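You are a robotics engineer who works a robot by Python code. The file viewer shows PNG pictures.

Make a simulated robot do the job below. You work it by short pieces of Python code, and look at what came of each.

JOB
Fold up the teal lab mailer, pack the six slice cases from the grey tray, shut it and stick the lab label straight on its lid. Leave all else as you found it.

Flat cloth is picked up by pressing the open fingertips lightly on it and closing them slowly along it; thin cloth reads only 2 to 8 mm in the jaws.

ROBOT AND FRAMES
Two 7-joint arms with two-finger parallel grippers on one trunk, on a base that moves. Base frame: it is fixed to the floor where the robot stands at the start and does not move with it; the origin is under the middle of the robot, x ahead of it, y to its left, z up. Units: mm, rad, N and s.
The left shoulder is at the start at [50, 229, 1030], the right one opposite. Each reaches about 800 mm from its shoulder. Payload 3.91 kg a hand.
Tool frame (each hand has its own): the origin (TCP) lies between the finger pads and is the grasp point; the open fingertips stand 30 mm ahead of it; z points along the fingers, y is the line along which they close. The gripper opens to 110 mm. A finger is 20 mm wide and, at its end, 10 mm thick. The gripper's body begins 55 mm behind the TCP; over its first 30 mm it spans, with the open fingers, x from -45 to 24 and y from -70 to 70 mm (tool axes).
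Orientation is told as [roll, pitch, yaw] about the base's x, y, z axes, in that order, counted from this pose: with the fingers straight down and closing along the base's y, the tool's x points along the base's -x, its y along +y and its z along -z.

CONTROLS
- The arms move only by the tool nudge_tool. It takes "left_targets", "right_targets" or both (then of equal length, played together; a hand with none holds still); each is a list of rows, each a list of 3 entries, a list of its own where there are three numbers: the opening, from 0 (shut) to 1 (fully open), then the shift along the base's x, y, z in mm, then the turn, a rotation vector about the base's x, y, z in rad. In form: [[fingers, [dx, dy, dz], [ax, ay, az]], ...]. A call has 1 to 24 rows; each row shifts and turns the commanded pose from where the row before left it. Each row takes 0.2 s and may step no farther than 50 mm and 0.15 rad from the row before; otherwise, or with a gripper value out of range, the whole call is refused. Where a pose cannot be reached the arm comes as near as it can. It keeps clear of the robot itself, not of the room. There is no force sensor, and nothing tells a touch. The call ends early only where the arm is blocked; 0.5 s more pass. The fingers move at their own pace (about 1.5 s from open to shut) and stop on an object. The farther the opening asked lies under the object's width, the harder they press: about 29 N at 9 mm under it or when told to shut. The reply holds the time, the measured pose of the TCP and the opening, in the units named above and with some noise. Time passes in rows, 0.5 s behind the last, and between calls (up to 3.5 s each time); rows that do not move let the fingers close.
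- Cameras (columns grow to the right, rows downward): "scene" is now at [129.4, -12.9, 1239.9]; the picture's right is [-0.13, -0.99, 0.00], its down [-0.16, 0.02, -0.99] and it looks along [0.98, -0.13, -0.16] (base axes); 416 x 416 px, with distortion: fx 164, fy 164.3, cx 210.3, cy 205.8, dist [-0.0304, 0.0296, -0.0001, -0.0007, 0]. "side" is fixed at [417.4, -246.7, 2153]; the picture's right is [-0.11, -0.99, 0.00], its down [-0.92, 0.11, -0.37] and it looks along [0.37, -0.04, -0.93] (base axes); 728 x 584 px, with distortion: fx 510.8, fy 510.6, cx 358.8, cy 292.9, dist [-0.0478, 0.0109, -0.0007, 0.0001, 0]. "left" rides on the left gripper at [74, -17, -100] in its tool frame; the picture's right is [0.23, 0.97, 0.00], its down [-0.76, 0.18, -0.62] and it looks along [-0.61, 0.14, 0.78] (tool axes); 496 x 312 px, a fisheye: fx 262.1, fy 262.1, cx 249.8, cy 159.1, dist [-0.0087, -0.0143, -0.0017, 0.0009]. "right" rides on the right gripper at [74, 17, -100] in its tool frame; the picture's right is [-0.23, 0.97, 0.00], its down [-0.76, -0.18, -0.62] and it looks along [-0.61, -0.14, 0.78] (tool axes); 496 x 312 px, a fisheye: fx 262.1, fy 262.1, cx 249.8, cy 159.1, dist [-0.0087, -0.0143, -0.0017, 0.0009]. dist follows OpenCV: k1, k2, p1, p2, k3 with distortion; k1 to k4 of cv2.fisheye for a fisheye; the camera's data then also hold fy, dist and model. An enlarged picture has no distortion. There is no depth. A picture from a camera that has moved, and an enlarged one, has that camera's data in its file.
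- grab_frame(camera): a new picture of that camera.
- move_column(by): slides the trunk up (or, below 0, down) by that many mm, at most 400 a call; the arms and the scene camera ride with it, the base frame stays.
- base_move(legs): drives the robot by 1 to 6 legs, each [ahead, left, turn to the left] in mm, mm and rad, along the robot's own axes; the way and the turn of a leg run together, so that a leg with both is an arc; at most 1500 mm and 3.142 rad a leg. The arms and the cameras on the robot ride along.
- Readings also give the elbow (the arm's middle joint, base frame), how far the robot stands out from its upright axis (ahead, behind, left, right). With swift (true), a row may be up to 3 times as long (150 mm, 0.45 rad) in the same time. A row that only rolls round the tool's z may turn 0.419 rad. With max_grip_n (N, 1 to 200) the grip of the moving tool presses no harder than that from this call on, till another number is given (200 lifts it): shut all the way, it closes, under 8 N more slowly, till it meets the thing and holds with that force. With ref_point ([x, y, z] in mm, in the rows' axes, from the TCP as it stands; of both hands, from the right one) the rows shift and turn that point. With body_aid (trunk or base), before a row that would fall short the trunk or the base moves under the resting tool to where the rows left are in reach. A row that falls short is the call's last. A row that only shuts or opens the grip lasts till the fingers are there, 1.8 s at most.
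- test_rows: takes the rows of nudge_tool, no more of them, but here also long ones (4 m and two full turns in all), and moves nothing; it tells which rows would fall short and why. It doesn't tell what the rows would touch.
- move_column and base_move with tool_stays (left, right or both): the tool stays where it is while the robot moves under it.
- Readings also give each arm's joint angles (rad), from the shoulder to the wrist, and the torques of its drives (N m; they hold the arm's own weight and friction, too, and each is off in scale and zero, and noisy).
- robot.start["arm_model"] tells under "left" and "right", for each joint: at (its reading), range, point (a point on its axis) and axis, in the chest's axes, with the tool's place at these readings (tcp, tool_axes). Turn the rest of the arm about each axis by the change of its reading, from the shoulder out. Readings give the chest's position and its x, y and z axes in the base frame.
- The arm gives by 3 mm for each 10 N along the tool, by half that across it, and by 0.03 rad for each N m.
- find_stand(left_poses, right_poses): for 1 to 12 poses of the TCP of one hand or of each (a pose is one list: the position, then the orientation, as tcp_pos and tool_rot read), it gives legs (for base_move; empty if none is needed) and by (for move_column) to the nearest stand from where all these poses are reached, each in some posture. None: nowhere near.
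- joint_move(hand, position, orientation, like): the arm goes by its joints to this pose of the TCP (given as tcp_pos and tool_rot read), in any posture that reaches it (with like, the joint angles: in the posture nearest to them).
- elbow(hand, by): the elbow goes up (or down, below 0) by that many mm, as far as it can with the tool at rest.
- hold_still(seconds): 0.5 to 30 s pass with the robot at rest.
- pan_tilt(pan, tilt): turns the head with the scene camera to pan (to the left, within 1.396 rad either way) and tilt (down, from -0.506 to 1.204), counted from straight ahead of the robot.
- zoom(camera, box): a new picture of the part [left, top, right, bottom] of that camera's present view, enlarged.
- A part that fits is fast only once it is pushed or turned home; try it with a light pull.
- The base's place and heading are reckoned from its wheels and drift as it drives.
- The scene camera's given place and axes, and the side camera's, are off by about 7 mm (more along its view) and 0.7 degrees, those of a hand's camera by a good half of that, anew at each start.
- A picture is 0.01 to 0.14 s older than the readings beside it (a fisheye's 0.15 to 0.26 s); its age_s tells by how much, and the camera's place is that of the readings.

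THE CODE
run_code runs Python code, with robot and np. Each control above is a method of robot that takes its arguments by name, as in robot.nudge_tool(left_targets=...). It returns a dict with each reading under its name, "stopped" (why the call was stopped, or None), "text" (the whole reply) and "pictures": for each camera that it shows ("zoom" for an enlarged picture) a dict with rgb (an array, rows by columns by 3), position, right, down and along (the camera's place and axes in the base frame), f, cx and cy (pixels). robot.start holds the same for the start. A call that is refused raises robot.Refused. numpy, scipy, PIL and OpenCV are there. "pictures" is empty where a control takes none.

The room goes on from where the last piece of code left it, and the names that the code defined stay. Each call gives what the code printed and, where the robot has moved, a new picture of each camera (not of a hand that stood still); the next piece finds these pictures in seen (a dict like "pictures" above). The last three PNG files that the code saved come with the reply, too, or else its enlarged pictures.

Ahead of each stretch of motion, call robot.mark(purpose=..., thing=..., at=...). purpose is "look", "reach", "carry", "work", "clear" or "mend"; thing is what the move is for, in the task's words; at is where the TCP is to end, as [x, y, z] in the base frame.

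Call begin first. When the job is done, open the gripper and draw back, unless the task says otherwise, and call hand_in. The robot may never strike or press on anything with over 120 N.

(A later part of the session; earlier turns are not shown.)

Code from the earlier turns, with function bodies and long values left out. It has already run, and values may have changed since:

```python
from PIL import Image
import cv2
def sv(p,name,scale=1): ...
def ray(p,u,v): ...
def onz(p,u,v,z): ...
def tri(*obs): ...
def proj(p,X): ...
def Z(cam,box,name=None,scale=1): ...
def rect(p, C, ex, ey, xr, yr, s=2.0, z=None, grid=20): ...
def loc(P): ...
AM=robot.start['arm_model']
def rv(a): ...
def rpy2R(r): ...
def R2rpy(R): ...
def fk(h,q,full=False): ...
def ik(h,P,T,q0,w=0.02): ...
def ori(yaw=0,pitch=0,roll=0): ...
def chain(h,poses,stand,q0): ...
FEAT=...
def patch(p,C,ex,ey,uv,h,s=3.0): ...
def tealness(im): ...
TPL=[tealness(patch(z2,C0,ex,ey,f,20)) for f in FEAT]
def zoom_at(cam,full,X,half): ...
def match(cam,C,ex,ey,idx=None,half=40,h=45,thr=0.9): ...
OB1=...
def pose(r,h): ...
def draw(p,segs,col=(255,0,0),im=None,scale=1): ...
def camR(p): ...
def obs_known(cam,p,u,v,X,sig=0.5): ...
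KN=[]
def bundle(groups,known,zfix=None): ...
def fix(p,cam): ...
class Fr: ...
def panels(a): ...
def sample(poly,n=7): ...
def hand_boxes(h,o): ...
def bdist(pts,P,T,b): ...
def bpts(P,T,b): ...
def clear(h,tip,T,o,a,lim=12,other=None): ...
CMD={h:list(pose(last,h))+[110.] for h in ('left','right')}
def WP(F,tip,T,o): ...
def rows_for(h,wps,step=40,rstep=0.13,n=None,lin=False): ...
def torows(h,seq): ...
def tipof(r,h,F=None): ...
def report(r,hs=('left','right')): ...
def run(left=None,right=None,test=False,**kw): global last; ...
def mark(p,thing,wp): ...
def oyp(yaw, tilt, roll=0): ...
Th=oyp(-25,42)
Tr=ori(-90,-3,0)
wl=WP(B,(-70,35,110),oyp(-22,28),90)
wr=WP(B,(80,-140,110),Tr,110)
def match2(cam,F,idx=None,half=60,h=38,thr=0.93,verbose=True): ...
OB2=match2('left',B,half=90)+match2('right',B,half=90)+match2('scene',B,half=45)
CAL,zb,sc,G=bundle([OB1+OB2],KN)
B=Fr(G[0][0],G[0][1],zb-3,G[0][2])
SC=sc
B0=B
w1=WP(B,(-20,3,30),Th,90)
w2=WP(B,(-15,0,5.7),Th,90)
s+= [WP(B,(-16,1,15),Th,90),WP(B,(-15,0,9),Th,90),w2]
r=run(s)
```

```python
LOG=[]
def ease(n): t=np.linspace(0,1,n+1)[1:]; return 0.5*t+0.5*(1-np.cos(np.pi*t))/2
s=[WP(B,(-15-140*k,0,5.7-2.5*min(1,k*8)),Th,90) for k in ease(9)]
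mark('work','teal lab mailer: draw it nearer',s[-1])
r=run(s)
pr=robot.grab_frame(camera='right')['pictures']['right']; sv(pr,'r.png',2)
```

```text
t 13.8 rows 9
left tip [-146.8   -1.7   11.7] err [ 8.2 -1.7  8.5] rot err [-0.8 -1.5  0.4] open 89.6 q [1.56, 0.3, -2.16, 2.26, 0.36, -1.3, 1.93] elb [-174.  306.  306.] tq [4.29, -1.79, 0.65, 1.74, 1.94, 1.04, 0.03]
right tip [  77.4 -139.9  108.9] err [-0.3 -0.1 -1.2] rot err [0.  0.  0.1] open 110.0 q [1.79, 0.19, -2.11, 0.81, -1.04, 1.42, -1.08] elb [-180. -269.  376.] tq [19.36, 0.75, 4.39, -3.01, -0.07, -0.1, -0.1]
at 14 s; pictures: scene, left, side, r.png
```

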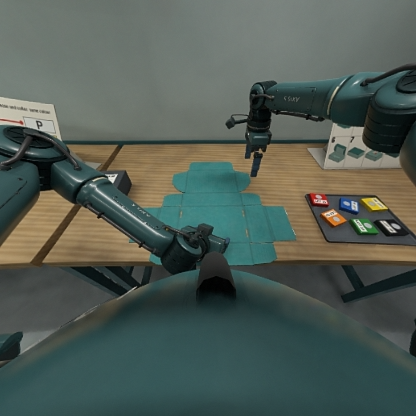

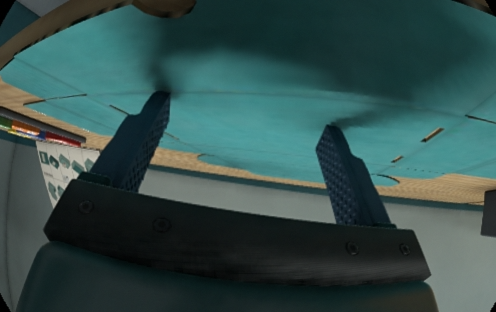

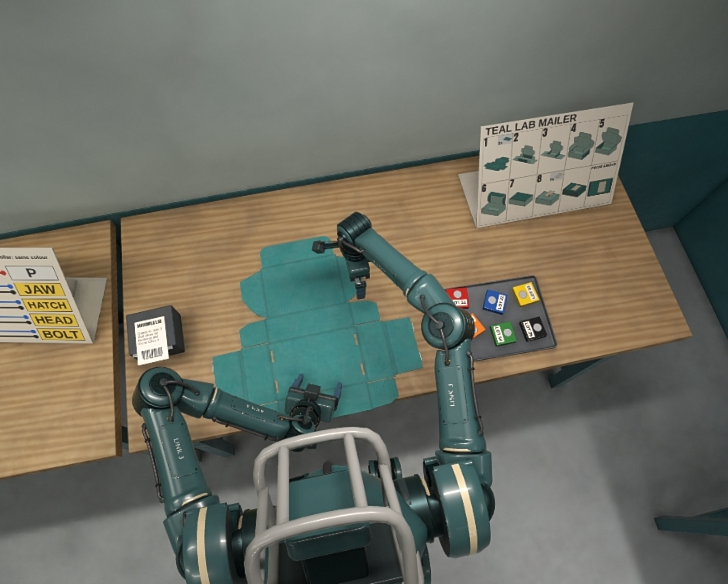

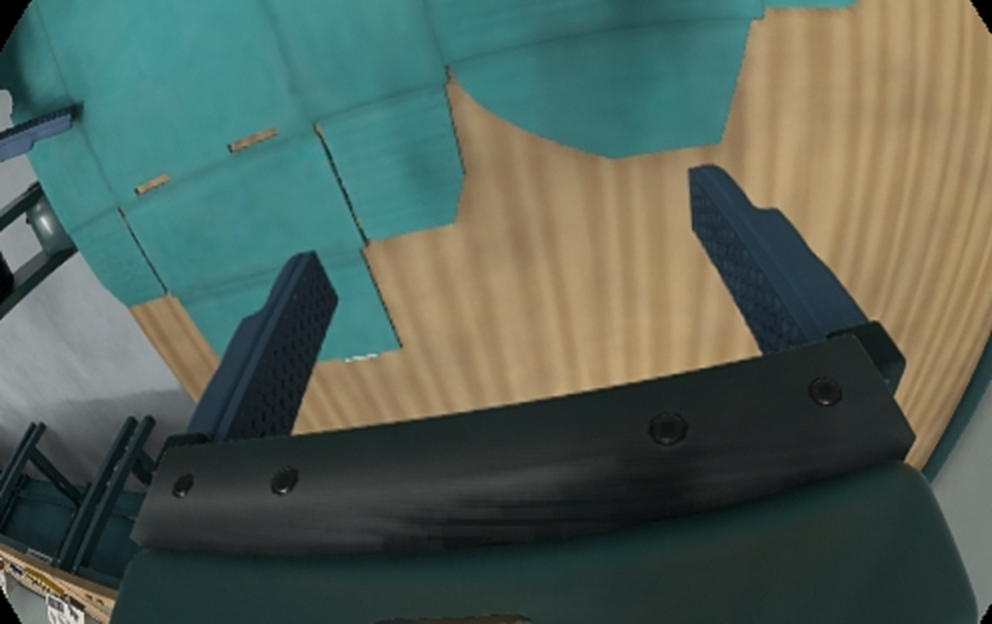

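```python
Bg=Fr(B0.o[0],B0.o[1],860,B0.yaw).moved(-80,0)
def fitpose(obs,z):
    A=np.array([FEAT[o['i']]*SC for o in obs]); X=np.array([o['Xo'][:2] for o in obs])
    a,x=A-A.mean(0),X-X.mean(0); yaw=np.arctan2((a[:,0]*x[:,1]-a[:,1]*x[:,0]).sum(),(a*x).sum())
    R=rv(np.array([0,0,yaw]))[:2,:2]; t=X.mean(0)-R@A.mean(0); e=np.linalg.norm(A@R.T+t-X,axis=1)
    return Fr(t[0],t[1],z,yaw),e
Bg=B0.moved(-80,0)
for cam in['side','scene','right']:
    ob=match2(cam,Bg,half=70 if cam!='right' else 110,h=50)
    F,e=fitpose(ob,B0.o[2]); print(F,B0.l(F.o),e)
p=Z('side',[250,330,400,450],'a.png')
```

```text
side 0:0.99(-14.7,-0.7) 1:0.99(-14.7,-1.3) 2:0.99(-12.7,-0.3) 3:0.99(-12.7,-1.0) 4:1.00(-15.7,0.0) 5:0.81(16.3,-23.3) 6:1.00(-11.3,-0.3) 7:1.00(-11.7,-1.3) 8:0.82(-23.0,-18.0) 9:0.84(-26.0,-4.7) 10:0.97(-12.3,-1.7) 11:1.00(-14.7,1.3) 12:0.52(6.3,22.7) 13:1.00(-14.0,2.0) 14:0.89(-11.7,1.7) 15:1.00(-15.0,0.3) 16:0.99(-12.0,0.0)
Fr(760.9,-184.8,858.2,5.21deg) [-93.8  -0.8   0. ] [0.3 0.3 0.1 0.1 0.3 0.2 0.2 0.2 0.2 0.3 0.1 0.3]
scene 0:0.99(-15.0,-0.3) 1:0.39(28.7,2.7) 2:0.99(-13.0,-0.3) 3:0.99(-13.3,-1.0) 4:0.78(-14.0,-19.7) 5:0.83(-16.7,0.0) 6:1.00(-11.0,-0.3) 7:1.00(-11.7,-1.3) 8:0.91(21.0,-5.0) 9:0.89(-15.0,-1.7) 10:0.98(-12.3,-2.0) 11:0.99(-14.7,1.3) 12:0.80(-11.7,5.3) 13:0.99(-14.0,2.0) 14:0.99(-12.7,2.3) 15:1.00(-14.7,0.3) 16:1.00(-11.7,0.3)
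Fr(760.9,-184.8,858.2,5.22deg) [-93.8  -0.8   0. ] [0.6 0.3 0.7 0.5 0.2 0.3 0.3 0.3 0.3 0.3 0.5]
right 2:0.98(-11.3,-0.3) 3:0.98(-10.0,-1.0) 6:1.00(-9.7,1.7) 7:0.73(-9.3,28.3) 8:0.97(-13.0,-2.7) 10:0.98(-9.3,-0.3) 12:0.90(-11.3,3.0) 16:1.00(-11.7,0.7)
Fr(762.1,-184.2,858.2,5.38deg) [-92.5  -0.2   0. ] [0.6 1.2 1.1 1.2 1.7 1.4]
at 14 s; pictures: a.png
```

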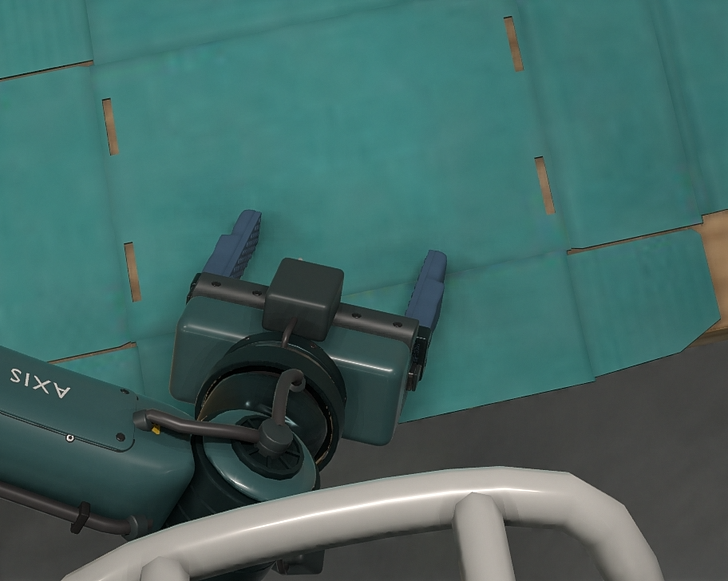

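```python
def axes_pts(h,q):
    m=AM[h]; R=np.eye(3); t=np.zeros(3); pts=[];axs=[]
    for i in range(7):
        a=np.array(m['axis'][i]); a=a/np.linalg.norm(a); p=np.array(m['point'][i])
        pts.append(R@p+t); axs.append(R@a)
        Ri=rv(a*(q[i]-m['at'][i])); t=R@(p-Ri@p)+t; R=R@Ri
    return np.array(pts)/1000,np.array(axs),(R@np.array(m['tcp'])+t)/1000,R@np.array(m['tool_axes']).T
def gbasis(h,q):
    p,a,P,T=axes_pts(h,q); g=np.array([0,0,9.81]); cols=[]
    for X,last_j in[((p[1]+p[3])/2,2),((p[3]+p[5])/2,4),(p[5],5),(P-0.08*T[:,2],6)]:
        cols.append([a[i]@np.cross(X-p[i],g) if i<=last_j else 0 for i in range(7)])
    return np.array(cols).T
FREE=[('left',[2.452,0.716,-1.759,1.485,2.224,-2.011,0.857],[13.6,-2.4,7.65,-2.88,0.09,-0.09,0.07]),('right',[2.258,0.565,-1.492,1.522,-0.963,2.011,-2.021],[12.95,-0.93,5.19,-2.93,-0.07,-0.1,-0.1]),
('left',[1.981,0.426,-2.061,2.047,1.255,-0.97,1.374],[17.11,0.91,8.99,-1.9,-0.21,0.02,0.06]),('right',[1.777,0.195,-2.073,0.808,-1.072,1.436,-1.068],[19.17,0.43,4.37,-2.96,-0.06,-0.11,-0.12])]
def fitg():
    global GM
    from scipy.optimize import nnls
    A=np.vstack([gbasis(h,q) for h,q,t in FREE]); b=np.concatenate([t for h,q,t in FREE]); W=np.tile([1,1,1,1,5,5,5],len(FREE))
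    GM=nnls(A*W[:,None],b*W)[0]; print('masses',GM.round(2).tolist(),'res sd',(A@GM-b).reshape(-1,7).std(0).round(2).tolist())
fitg()
def force(h,q,tq,off=(0,0,30),ref=None):
    p,a,P,T=axes_pts(h,q); X=P+T@np.array(off)/1000
    J=np.array([np.cross(a[i],X-p[i]) for i in range(7)]); d=np.array(tq)-gbasis(h,q)@GM
    if ref is not None: d=d-(np.array(ref[1])-gbasis(h,ref[0])@GM)
    W=np.array([1,1,1,1.5,5,5,5.]); F=-np.linalg.lstsq(J*W[:,None],d*W,rcond=None)[0]
    return F
def Fq(r,h,ref=None,off=(0,0,30)): return force(h,r[h+'_joint angles'],r[h+'_joint torques'],off,None if ref is None else (ref[h+'_joint angles'],ref[h+'_joint torques']))
print(force('left',[1.63,0.33,-2.14,1.84,0.56,-0.87,1.66],[13.6,-0.36,6.71,-1.34,-0.07,0.13,0.06]),Fq(r,'left'),Fq(r,'right'))
```

```text
masses [4.5, 0.34, 1.4, 0.95] res sd [1.73, 0.39, 1.33, 0.38, 0.11, 0.03, 0.09]
[-4.6  2.9  8.3] [ 0.5  1.7 20.2] [-0.6  0.2  3.8]
at 14 s; pictures: none, as the robot has not moved
```

```python
B=Fr(760.9,-184.8,860,np.radians(5.21))
w=WP(B0,(-152,0,22),Th,90)
mark('mend','base of the teal lab mailer',WP(B,(-12,0,10),Th,90))
r=run(rows_for('left',[w],n=1))
r_before=r
r=robot.base_move(legs=[[52,0,0]]); last=r
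print(r['text'])
```

```text
t 15.0 rows 1
left tip [-54.5   1.4  21.3] err [3.7 0.2 1.1] rot err [ 0.1 -0.4  0.3] open 90.2 q [1.6, 0.31, -2.13, 2.28, 0.44, -1.3, 1.89] elb [-80. 312. 314.] tq [14.12, 0.14, 8.09, -0.03, -0.37, -0.17, 0.05]
right tip [ 170.3 -140.6  107.2] err [-0.  -0.2 -1.1] rot err [0. 0. 0.] open 110.0 q [1.79, 0.19, -2.11, 0.81, -1.04, 1.43, -1.08] elb [ -88. -269.  376.] tq [18.92, 0.51, 4.35, -3.05, -0.05, -0.1, -0.1]
t: 16.1
left_tcp_pos: [739.4, -178.6, 902.9]
left_tool_rot: [0.005, -0.739, -0.352]
left_opening: 90.2
left_joint angles: [1.593, 0.311, -2.126, 2.278, 0.436, -1.293, 1.894]
left_joint torques: [14.4, -0.01, 8.1, 0.04, -0.45, -0.2, 0.08]
left_elbow: [706.4, 121.4, 1172.9]
right_tcp_pos: [997.2, -305.6, 998.1]
right_tool_rot: [-0.053, 0.002, -1.488]
right_opening: 110.0
right_joint angles: [1.791, 0.188, -2.11, 0.808, -1.037, 1.426, -1.075]
right_joint torques: [19.4, 0.97, 4.26, -3.01, -0.08, -0.08, -0.1]
right_elbow: [752.1, -456.2, 1236.0]
trunk travel left (down, up): [-397.0, 106.0]
robot x, y, heading: [377.6, -210.9, 0.076]
stands out: [684.0, 295.0, 377.0, 344.0]
chest position: [378.8, -210.9, 1177.8]
chest axes: [[0.9974, 0.0719, -0.0005], [-0.0719, 0.9974, 0.0], [0.0005, 0.0, 1.0]]
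head pan, tilt: [0.0, 0.848]
at 16 s; pictures: scene, right, left, side
```

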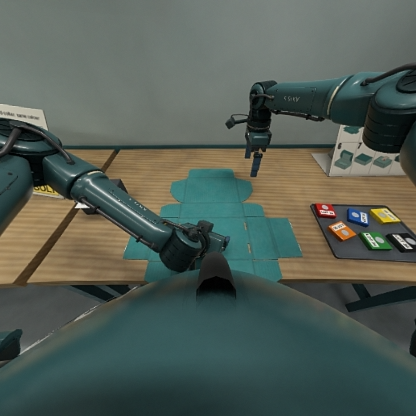

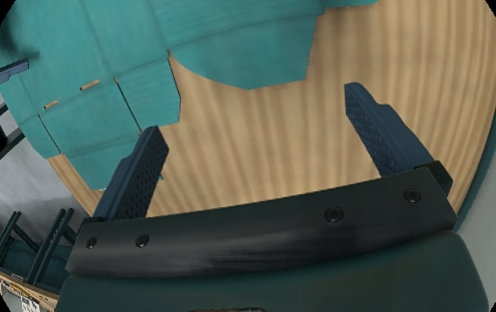

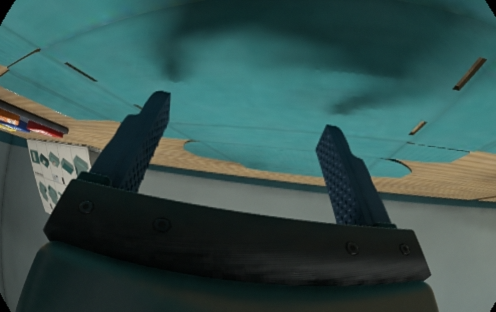

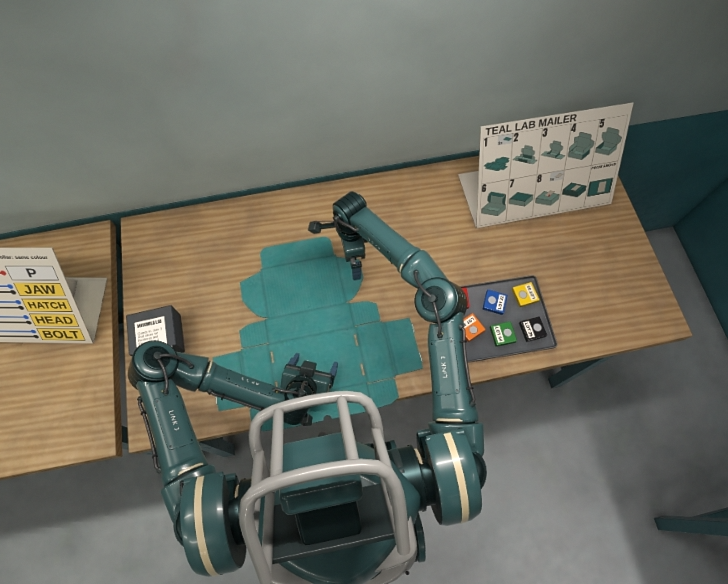

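```python
dd=[np.array(r[k])-np.array(r_before[k]) for k in('left_tcp_pos','right_tcp_pos','chest position','left_elbow','right_elbow')]; print(np.array(dd))
for h in CMD:
    P,T=pose(r,h); CMD[h][0]=0.5*(CMD[h][0]+np.mean(dd,0))+0.5*P
report(r)
for cam in['side','scene','right','left']:
    ob=match2(cam,B,half=70 if cam in('side','scene') else 110,h=34)
    if len(ob)>1: F,e=fitpose(ob,B.o[2]); print(F,B.l(F.o),e)
```

```text
[[51.9  3.  -0.6]
 [52.4  3.7  0.9]
 [52.9  2.5 -0.3]
 [53.8  2.8 -1.3]
 [54.4  4.1  0.3]]
left tip [-2.5 -0.4 20.7] err [1.4 0.  0.4] rot err [ 0.  -0.4  0.3] open 90.2 q [1.59, 0.31, -2.13, 2.28, 0.44, -1.29, 1.89] elb [-26. 310. 313.] tq [14.4, -0.01, 8.1, 0.04, -0.45, -0.2, 0.08]
right tip [ 222.8 -141.7  108.1] err [-0.4  0.2  0. ] rot err [0.  0.2 0.1] open 110.0 q [1.79, 0.19, -2.11, 0.81, -1.04, 1.43, -1.08] elb [ -33. -269.  376.] tq [19.4, 0.97, 4.26, -3.01, -0.08, -0.08, -0.1]
side 0:0.99(-2.0,0.0) 1:0.47(-2.0,0.3) 2:0.99(-2.3,0.3) 3:0.99(-2.3,0.3) 4:0.86(-2.0,-3.3) 5:1.00(-2.0,-0.3) 6:1.00(-2.3,0.3) 7:0.96(-2.7,2.0) 8:1.00(-2.3,0.3) 9:0.75(-8.7,-14.0) 10:0.97(-2.3,0.7) 11:1.00(-2.3,-0.3) 12:0.60(-10.0,-3.3) 13:1.00(-2.3,-0.3) 14:1.00(-2.3,-0.3) 15:1.00(-2.0,-0.3) 16:1.00(-2.3,0.0)
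Fr(758.6,-184.7,860.0,5.12deg) [-2.3  0.3  0. ] [0.2 0.1 0.1 0.7 0.3 1.6 0.2 0.3 0.4 0.3 0.1 0.4 0.2]
scene 0:0.32(-3.0,-0.7) 1:0.17(-2.7,14.0) 2:0.99(-3.3,0.3) 3:0.99(-3.3,0.3) 4:0.28(-14.0,14.0) 5:1.00(-2.0,-1.0) 6:1.00(-3.0,0.7) 7:1.00(-3.0,0.7) 8:-0.24(14.0,14.0) 9:0.86(0.3,0.3) 10:0.84(-2.3,0.7) 11:1.00(-3.3,-1.3) 12:1.00(-4.0,0.3) 13:0.99(-4.3,-1.0) 14:0.99(-4.3,0.0) 15:1.00(-3.0,-1.0) 16:1.00(-3.0,0.3)
Fr(757.6,-185.1,860.0,5.14deg) [-3.3  0.   0. ] [0.4 0.3 1.5 1.  0.8 1.1 0.8 1.3 1.  0.9 0.7]
right 2:0.97(3.0,0.3) 3:0.98(4.7,0.3) 6:0.91(4.3,3.0) 7:0.96(6.0,6.7) 10:0.98(6.7,3.3) 12:1.00(-2.3,1.0) 16:1.00(0.0,1.7)
Fr(764.6,-182.0,860.0,4.89deg) [4.  2.4 0. ] [1.9 2.7 5.3 3.8 5.4 3. ]
left 0:0.98(-1.0,-0.7) 1:0.98(0.0,0.3) 2:0.51(-14.0,-1.7) 3:0.61(-7.7,-4.0) 6:0.97(-3.3,1.3) 11:0.97(-9.3,-3.7) 12:0.97(-12.0,3.7) 13:0.31(-6.7,-7.0) 14:0.93(-14.0,4.0) 15:0.99(-2.0,-1.0) 16:0.45(-1.0,14.0)
at 16 s; pictures: 258_zoom.png, 259_zoom.png, 260_zoom.png
```

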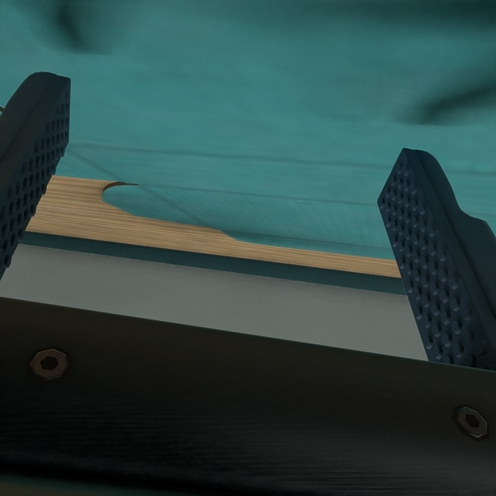

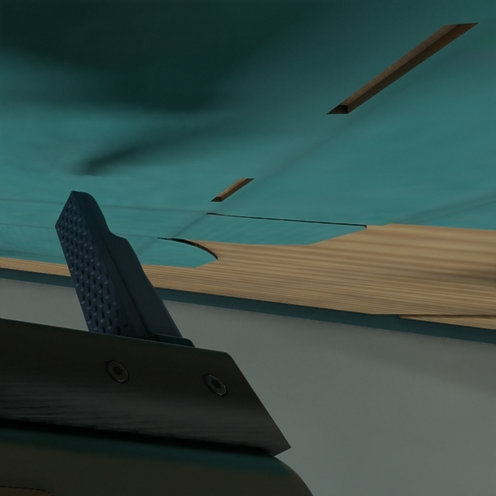

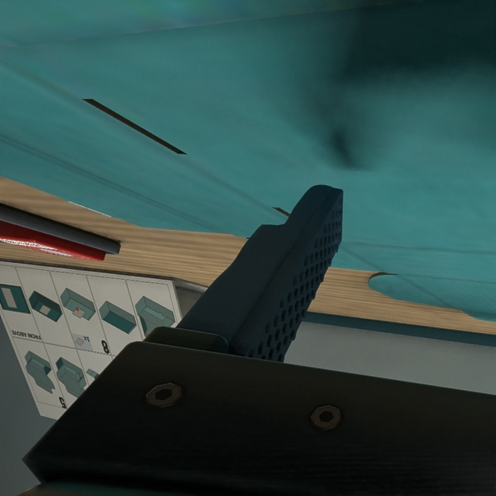

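```python
B=Fr(758.3,-184.8,858.2,np.radians(5.13))
def tip_from(pt,T,off):  # tip-centre position when the tool point off (from the tip centre) is at pt
    return np.array(pt,float)-T@np.array(off,float)
T1=oyp(-100,0,-4.5)
print(T1*10)
PAD=(10,55,0)   # pad corner on the lid's side, far finger
t1=tip_from((289,-128,6),T1,PAD); print(t1,clear('right',t1,T1,110,{}))
wr=WP(B,t1,T1,110)
sr_=rows_for('right',[WP(B,t1+[0,0,20],T1,110)],step=30)+[WP(B,t1+[0,0,7],T1,110),wr]
sl_=[WP(B,(-7,0,16),Th,90),WP(B,(-7,0,10),Th,90),WP(B,(-7,0,3.5),Th,90)]
_=run(sl_,sr_,test=True)
```

```text
[[  1.7   9.8  -0.8]
 [  9.8  -1.7   0.1]
 [  0.   -0.8 -10. ]]
[ 233.3 -128.3   10.3] ['fA-Dr 7', 'fA-table 5.2', 'fB-L 12', 'fB-Dr 12']
every row is in reach
at 16 s; pictures: scene, side
```

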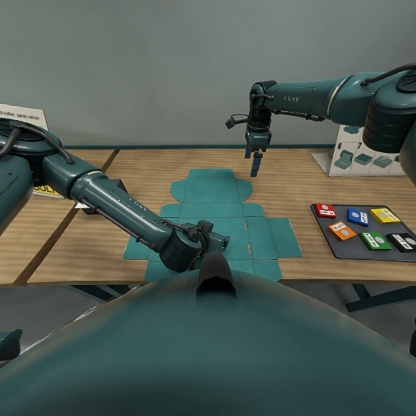

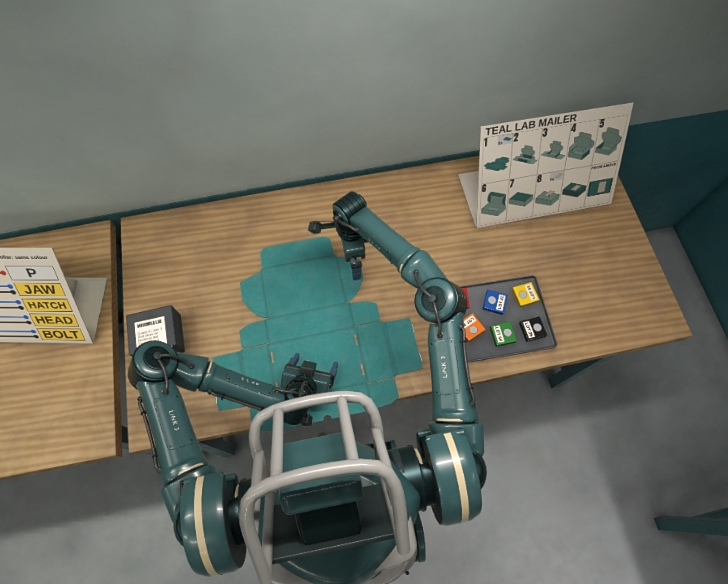

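```python
def look(cam,X,half,name=None,scale=1,segs=None):
    full=fix(robot.grab_frame(camera=cam)['pictures'][cam],cam)
    p=zoom_at(cam,full,np.array(X,float),half)
    if p is None: print('out of view',cam); return None
    p=fix(p,cam)
    if name: Image.fromarray(draw(p,segs or [],scale=scale)).save(name)
    return p
def model(a,F=None): return [(F or B).w(v) for v in panels(a).values()]
r_free=r
mark('reach','back wall and lid of the teal lab mailer',wr)
r=run(sl_,sr_); r_hov=r
print(Fq(r,'left',r_free),Fq(r,'right',r_free))
p=look('right',B.w([285,-135,3]),50,'a.png',1.5)
```

```text
t 17.5 rows 5
left tip [-5.8  1.  11. ] err [1.2 1.  7.5] rot err [-0.5 -1.3  0.5] open 89.3 q [1.54, 0.3, -2.15, 2.27, 0.36, -1.33, 1.92] elb [-26. 307. 298.] tq [6.01, -0.96, 1.79, -0.06, 1.35, 0.89, 0.04]
right tip [ 232.9 -128.5    8.5] err [-0.3 -0.2 -1.8] rot err [0.1 0.1 0.3] open 110.0 q [1.56, 0.06, -2.12, 0.54, -1.05, 1.35, -1.01] elb [ -27. -228.  306.] tq [19.97, 0.22, 3.39, -2.6, -0.09, -0.03, -0.1]
[-0.6  2.5 17.9] [ 0.1 -0.2 -0.3]
at 18 s; pictures: scene, right, left, side, a.png
```

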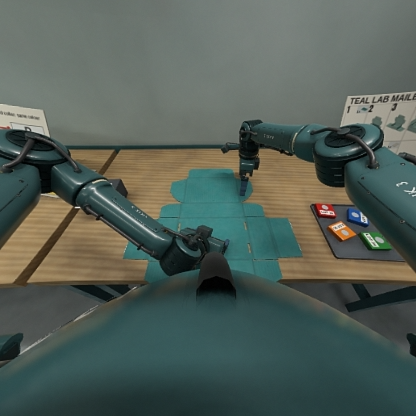

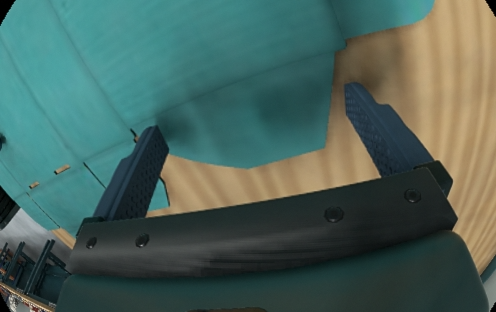

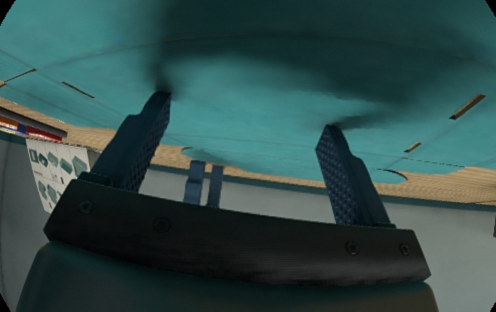

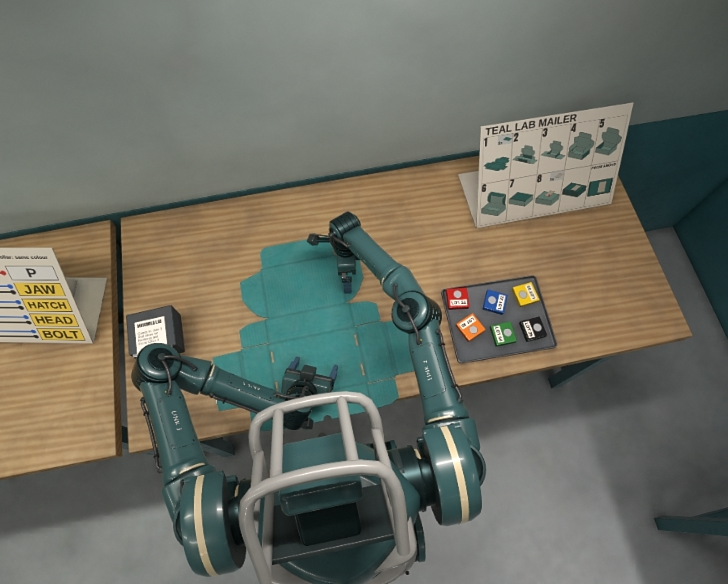

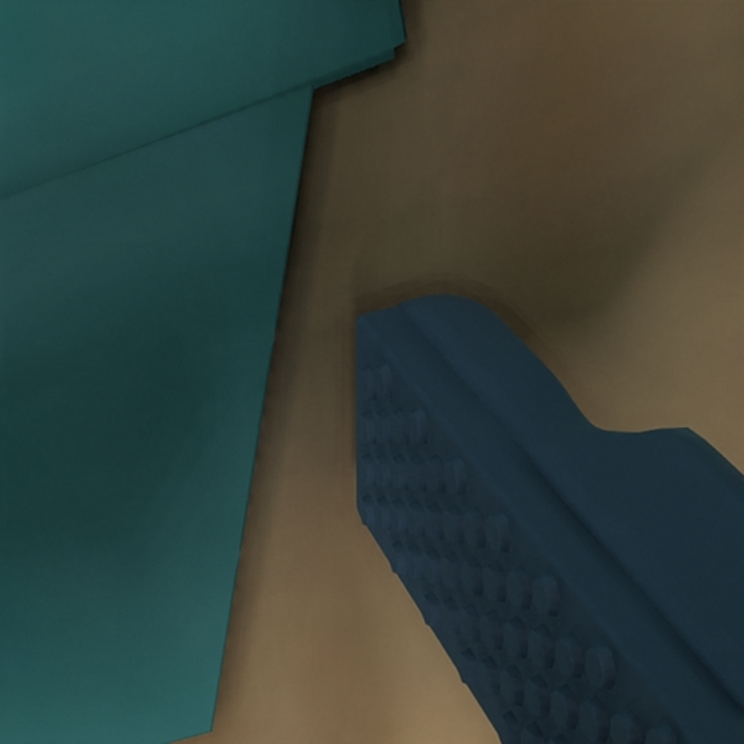

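```python
s=[WP(B,tip_from(p,T1,PAD),T1,110) for p in[(287,-128,2.0),(282,-128,1.2),(278,-128,1.2),(274.5,-128,1.2)]]
mark('work','back wall and lid: fold up',s[-1])
r=run(None,s)
print(Fq(r,'left',r_free),Fq(r,'right',r_hov,(0,60,30)))
p=look('right',B.w([280,-135,3]),50,'a.png',1.5)
p=look('left',B.w([250,-135,10]),40,'b.png',1.5)
```

```text
t 18.8 rows 4
left tip [-7.2  0.4 11.7] err [-0.2  0.4  8.2] rot err [-0.4 -1.   0.1] open 89.6 q [1.55, 0.3, -2.15, 2.28, 0.37, -1.32, 1.92] elb [-26. 306. 299.] tq [6.92, -0.48, 1.81, -1.59, 1.02, 0.42, 0.19]
right tip [ 222.4 -131.5    6.8] err [ 3.6 -3.2  1.2] rot err [-0.1 -1.  -0.1] open 110.0 q [1.6, 0.13, -2.13, 0.73, -1.08, 1.28, -0.92] elb [ -26. -251.  318.] tq [16.01, -2.84, 4.5, -0.15, 1.24, 1.39, -0.23]
[-4.3  2.6 18.7] [ 8.2 -2.6  1.2]
at 19 s; pictures: scene, right, side, a.png, b.png
```

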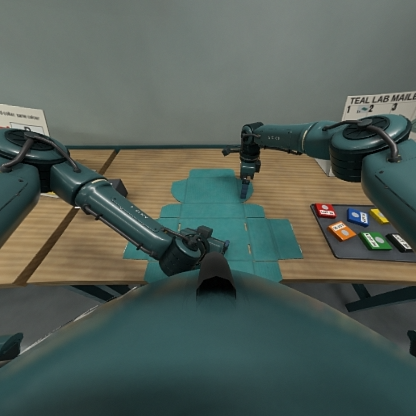

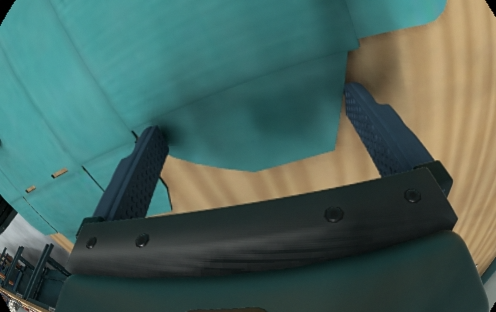

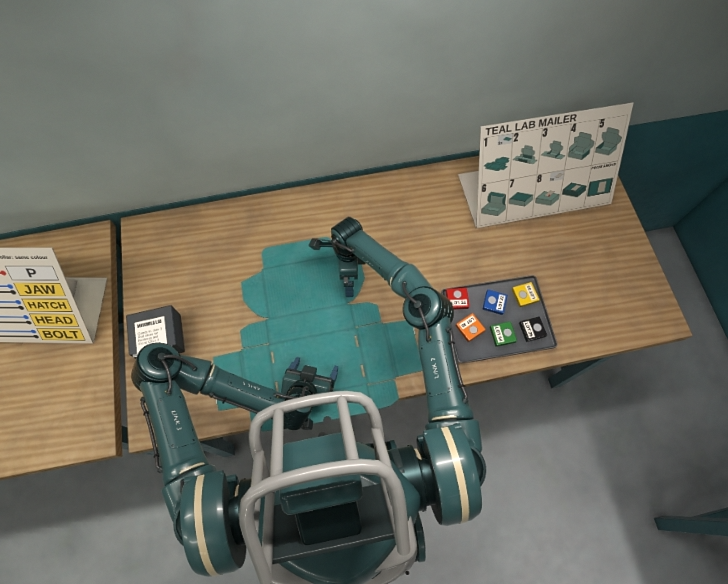

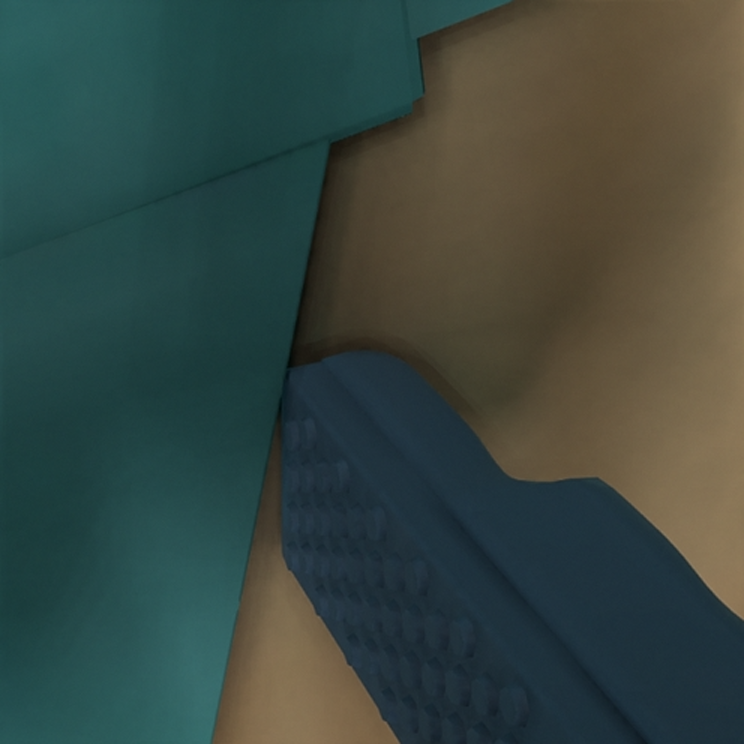

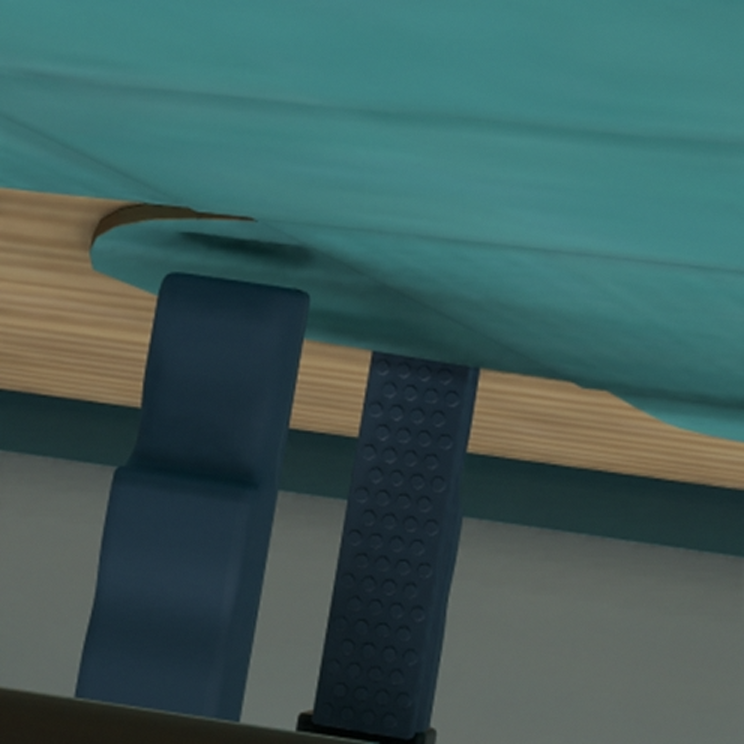

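```python
def arcB(th,rr,v=-128,w0=1.2): t=np.radians(th); return (76.2+rr*np.cos(t),v,w0+rr*np.sin(t))
s=[WP(B,tip_from(arcB(th,198.5),T1,PAD),T1,110) for th in(1,3,6,9,12)]
mark('work','back wall and lid: fold up',s[-1])
r=run(None,s)
print(Fq(r,'left',r_free),Fq(r,'right',r_hov,(0,60,30)))
p=look('right',B.w([275,-135,43]),50,'a.png',1.5)
p=look('scene',B.w([180,-40,20]),60,'b.png',2,model(dict(B=12)))
```

```text
t 20.2 rows 5
left tip [-7.3  0.4 11.7] err [-0.3  0.4  8.2] rot err [-0.4 -1.   0.1] open 89.6 q [1.55, 0.3, -2.15, 2.28, 0.37, -1.32, 1.92] elb [-26. 306. 299.] tq [7.62, -0.13, 2.11, -1.18, 1.11, 0.42, 0.17]
right tip [ 217.5 -130.4   46.9] err [ 2.8 -2.   0.1] rot err [-0.3 -1.1 -0.3] open 110.0 q [1.69, 0.18, -2.12, 0.83, -1.08, 1.32, -0.87] elb [ -26. -265.  347.] tq [15.87, -2.27, 5.06, 1.42, 1.7, 1.53, -0.32]
[-3.2  1.8 17.3] [10.1 -3.5  1.5]
at 20 s; pictures: scene, right, side, a.png, b.png
```

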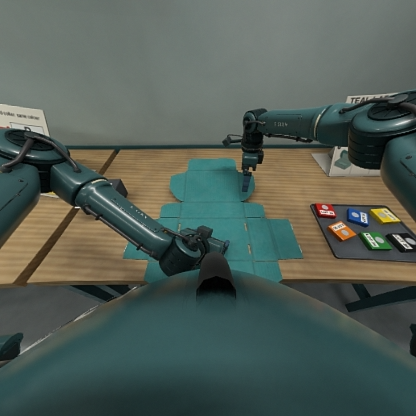

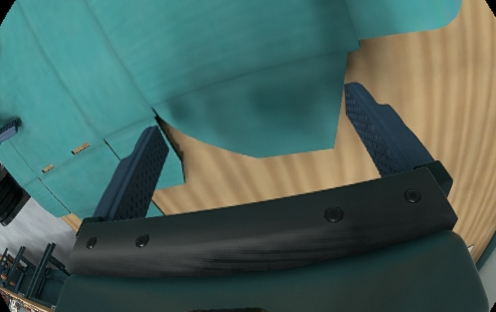

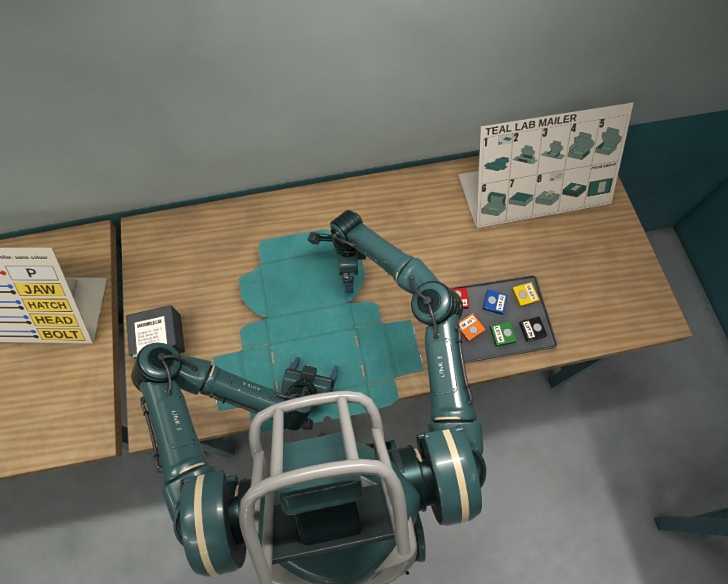

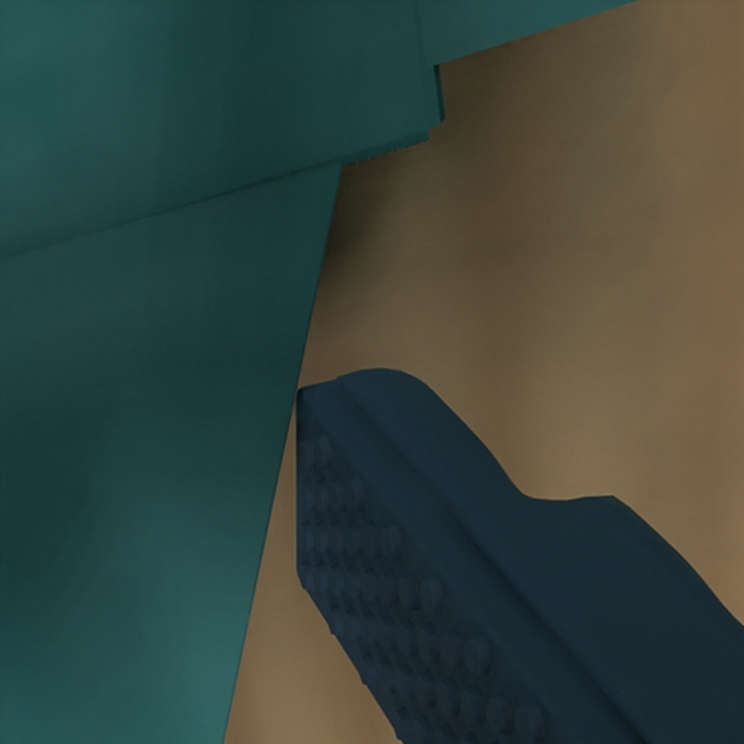

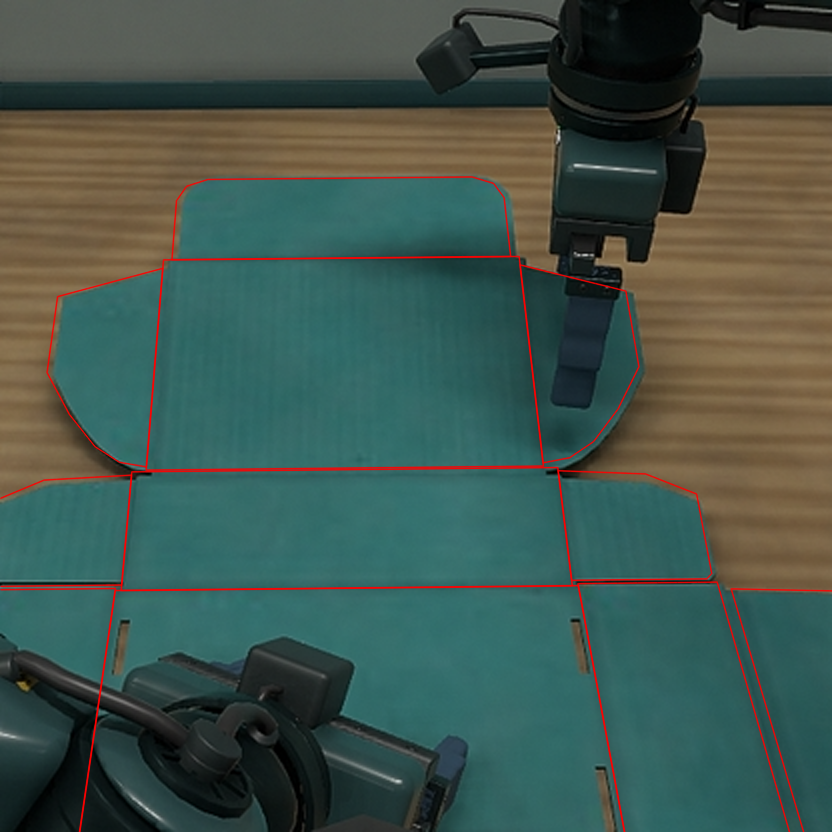

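```python
plan=[(16,199,5.5,-100),(21,199.7,7,-99),(27,200.2,9,-98),(33,200.5,11,-97),(40,200.5,13,-95),(47,200.5,15,-94),(54,200,16,-92),(61,197,16,-90),(68,193,14,-90),(75,189,12,-90)]
s=[]
for th,rr,tl,yw in plan:
    T=oyp(yw,0,-tl); t=tip_from(arcB(th,rr),T,PAD); s.append(WP(B,t,T,110))
    print(th,(t-220*T[:,2]).round(),clear('right',t,T,110,dict(B=th-6,L=9),lim=8))
_=run(None,s,test=True)
```

```text
16 [ 233. -132.  280.] ['fA-Dr -3']
21 [ 234. -134.  298.] ['fA-Dr -3']
27 [ 233. -135.  318.] ['fA-Dr -3']
33 [ 231. -136.  337.] ['fA-Dr -3']
40 [ 225. -138.  357.] ['fA-Dr -3']
47 [ 216. -138.  375.] ['fA-Dr -3']
54 [ 201. -138.  390.] ['fA-Dr -3']
61 [ 179. -138.  400.] ['fA-Dr -3']
68 [ 148. -138.  407.] ['fA-Dr -3']
75 [ 117. -138.  410.] ['fA-Dr -3']
every row is in reach
at 20 s; pictures: scene, side
```

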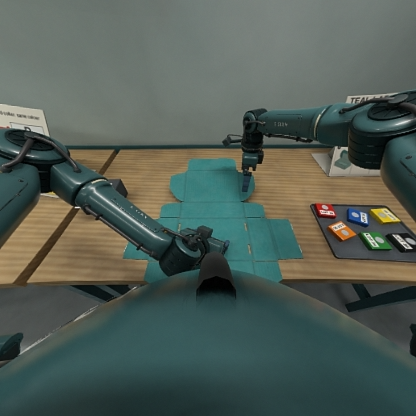

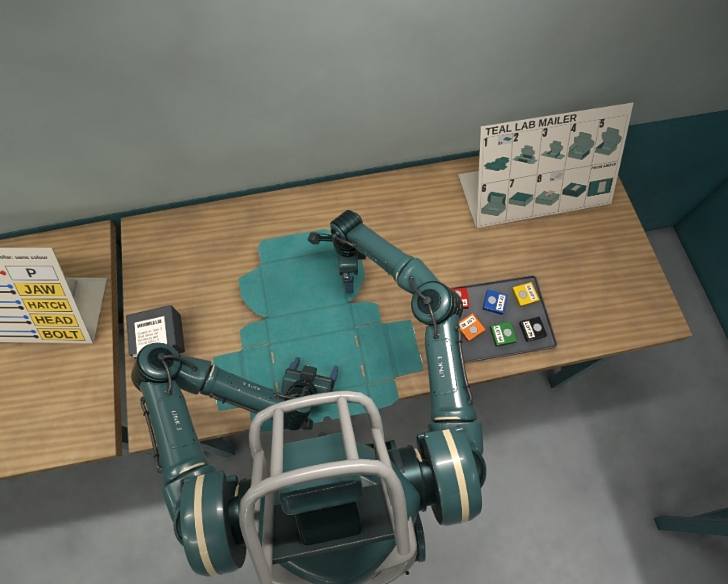

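```python
mark('work','back wall and lid: fold up',s[6])
r=run(None,s[:7]); s_rest=s[7:]
print(Fq(r,'left',r_free),Fq(r,'right',r_hov,(0,60,30)))
p=look('right',B.w(arcB(54,203)),60,'a.png',1.2)
p=look('scene',B.w([130,-40,90]),80,'b.png',2,model(dict(B=48,L=9)))
p=look('side',B.w([130,-40,90]),80,'c.png',1.2,model(dict(B=48,L=9)))
```

```text
t 22.1 rows 7
left tip [-7.4  0.4 11.7] err [-0.4  0.4  8.2] rot err [-0.5 -1.1 -0.1] open 89.6 q [1.53, 0.3, -2.16, 2.26, 0.35, -1.32, 1.92] elb [-23. 310. 304.] tq [7.94, -0.41, 2.41, -1.0, 1.22, 0.42, 0.18]
right tip [ 137.7 -133.6  177. ] err [-2.8  2.5 -1.2] rot err [-0.1 -0.4  0. ] open 110.0 q [1.92, 0.31, -2.03, 1.09, -0.94, 1.65, -0.89] elb [ -51. -302.  418.] tq [17.33, -0.09, 5.16, -2.67, 0.17, 0.11, -0.13]
[-2.5  1.4 16.8] [ 0.2 -0.3  1.2]
at 22 s; pictures: scene, right, side, a.png, b.png, c.png
```

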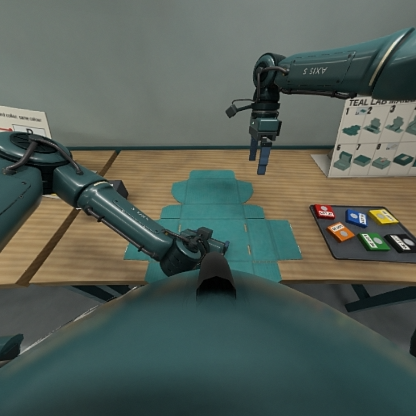

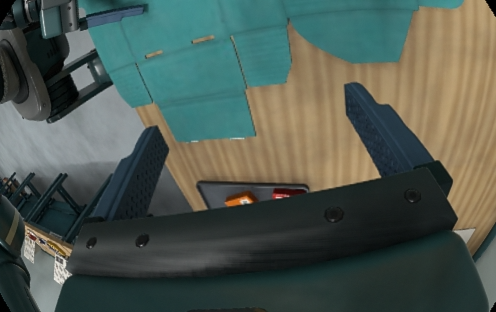

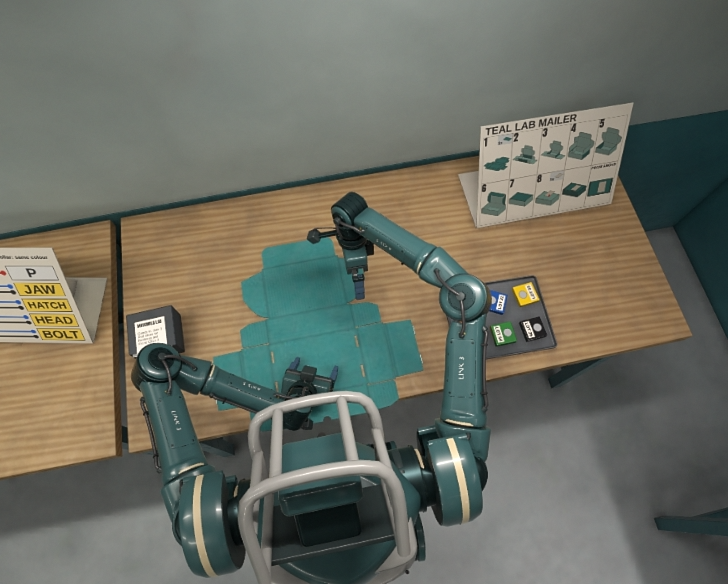

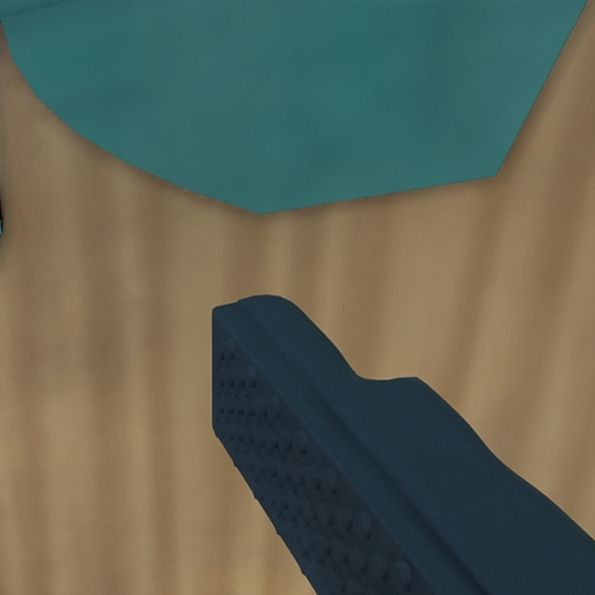

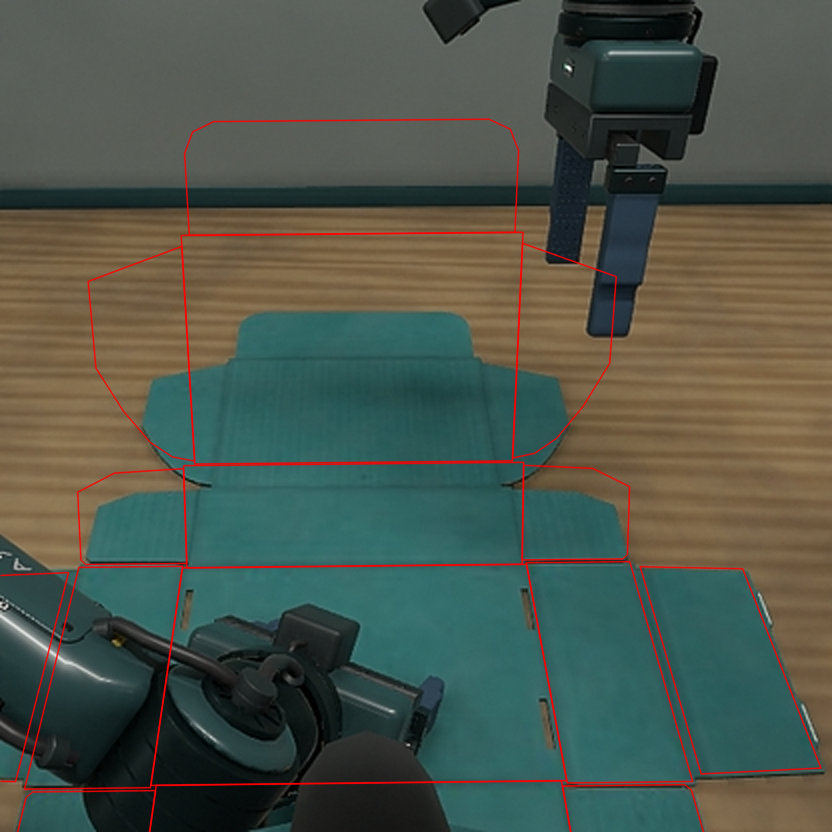

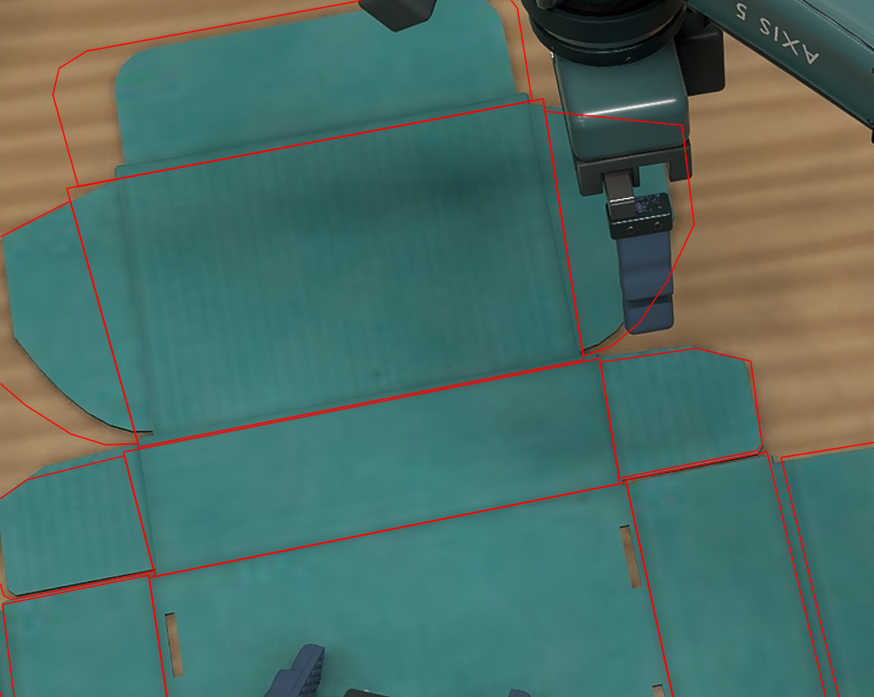

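```python
for cam in['side','scene','right','left']:
    ob=match2(cam,B,half=70 if cam in('side','scene') else 110,h=34)
    ob=[o for o in ob if o['i']<8]
    if len(ob)>1: F,e=fitpose(ob,B.o[2]); print(F,B.l(F.o),e)
p=look('left',B.w([250,-60,5]),70,'a.png',2)
p=look('scene',B.w([200,-120,5]),30,'b.png',2)
```

```text
side 0:0.99(0.0,-1.0) 1:0.67(4.7,-0.3) 2:0.99(-2.3,-1.0) 3:0.99(-2.3,0.0) 4:0.88(1.3,-2.3) 5:0.97(1.0,0.3) 6:1.00(-3.7,-1.3) 7:1.00(-4.0,0.0) 8:1.00(-1.7,1.0) 9:0.79(-6.3,-14.0) 10:0.98(-3.3,1.0) 11:1.00(1.0,-3.0) 12:0.47(0.3,-14.0) 13:1.00(0.0,-4.0) 14:0.74(-3.0,-3.7) 15:1.00(0.7,-1.7) 16:1.00(-2.3,-2.0)
Fr(757.0,-185.5,858.2,4.58deg) [-1.3 -0.6  0. ] [0.2 0.1 0.2 0.3 0.2 0.2]
scene 0:0.93(0.7,-1.3) 1:0.28(-14.0,12.0) 2:0.99(-2.3,-1.3) 3:0.99(-2.7,-0.3) 4:0.38(12.7,-9.7) 5:1.00(2.0,0.3) 6:1.00(-3.3,-2.0) 7:1.00(-4.0,-0.7) 8:-0.19(6.7,-13.7) 9:0.82(2.0,1.3) 10:0.89(-3.7,0.3) 11:0.99(2.3,-3.0) 12:0.99(-0.7,-4.3) 13:0.99(0.7,-4.7) 14:0.99(-1.3,-4.3) 15:1.00(1.7,-2.0) 16:1.00(-1.7,-2.7)
Fr(757.5,-185.8,858.2,4.48deg) [-0.9 -1.   0. ] [0.3 0.2 0.5 0.5 0.6 0.6]
right 2:0.98(-7.3,-0.7) 3:0.99(-8.0,0.3) 6:1.00(-8.7,-1.0) 7:1.00(-9.0,1.0) 8:0.72(-8.0,8.7) 10:0.98(-9.3,1.7) 12:1.00(-5.7,-4.0) 16:1.00(-8.0,-2.3)
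Fr(751.8,-185.5,858.2,4.56deg) [-6.5 -0.1  0. ] [0.3 0.5 0.4 0.4]
left 0:0.97(8.0,1.0) 1:0.96(6.3,3.3) 2:0.14(14.0,7.7) 3:0.48(4.7,-14.0) 6:0.94(4.3,-14.0) 11:0.95(12.7,0.0) 12:0.94(9.3,-13.7) 13:0.18(14.0,-12.7) 14:0.94(-5.3,-5.3) 15:0.98(13.3,3.7) 16:0.68(14.0,14.0)
at 22 s; pictures: a.png, b.png
```

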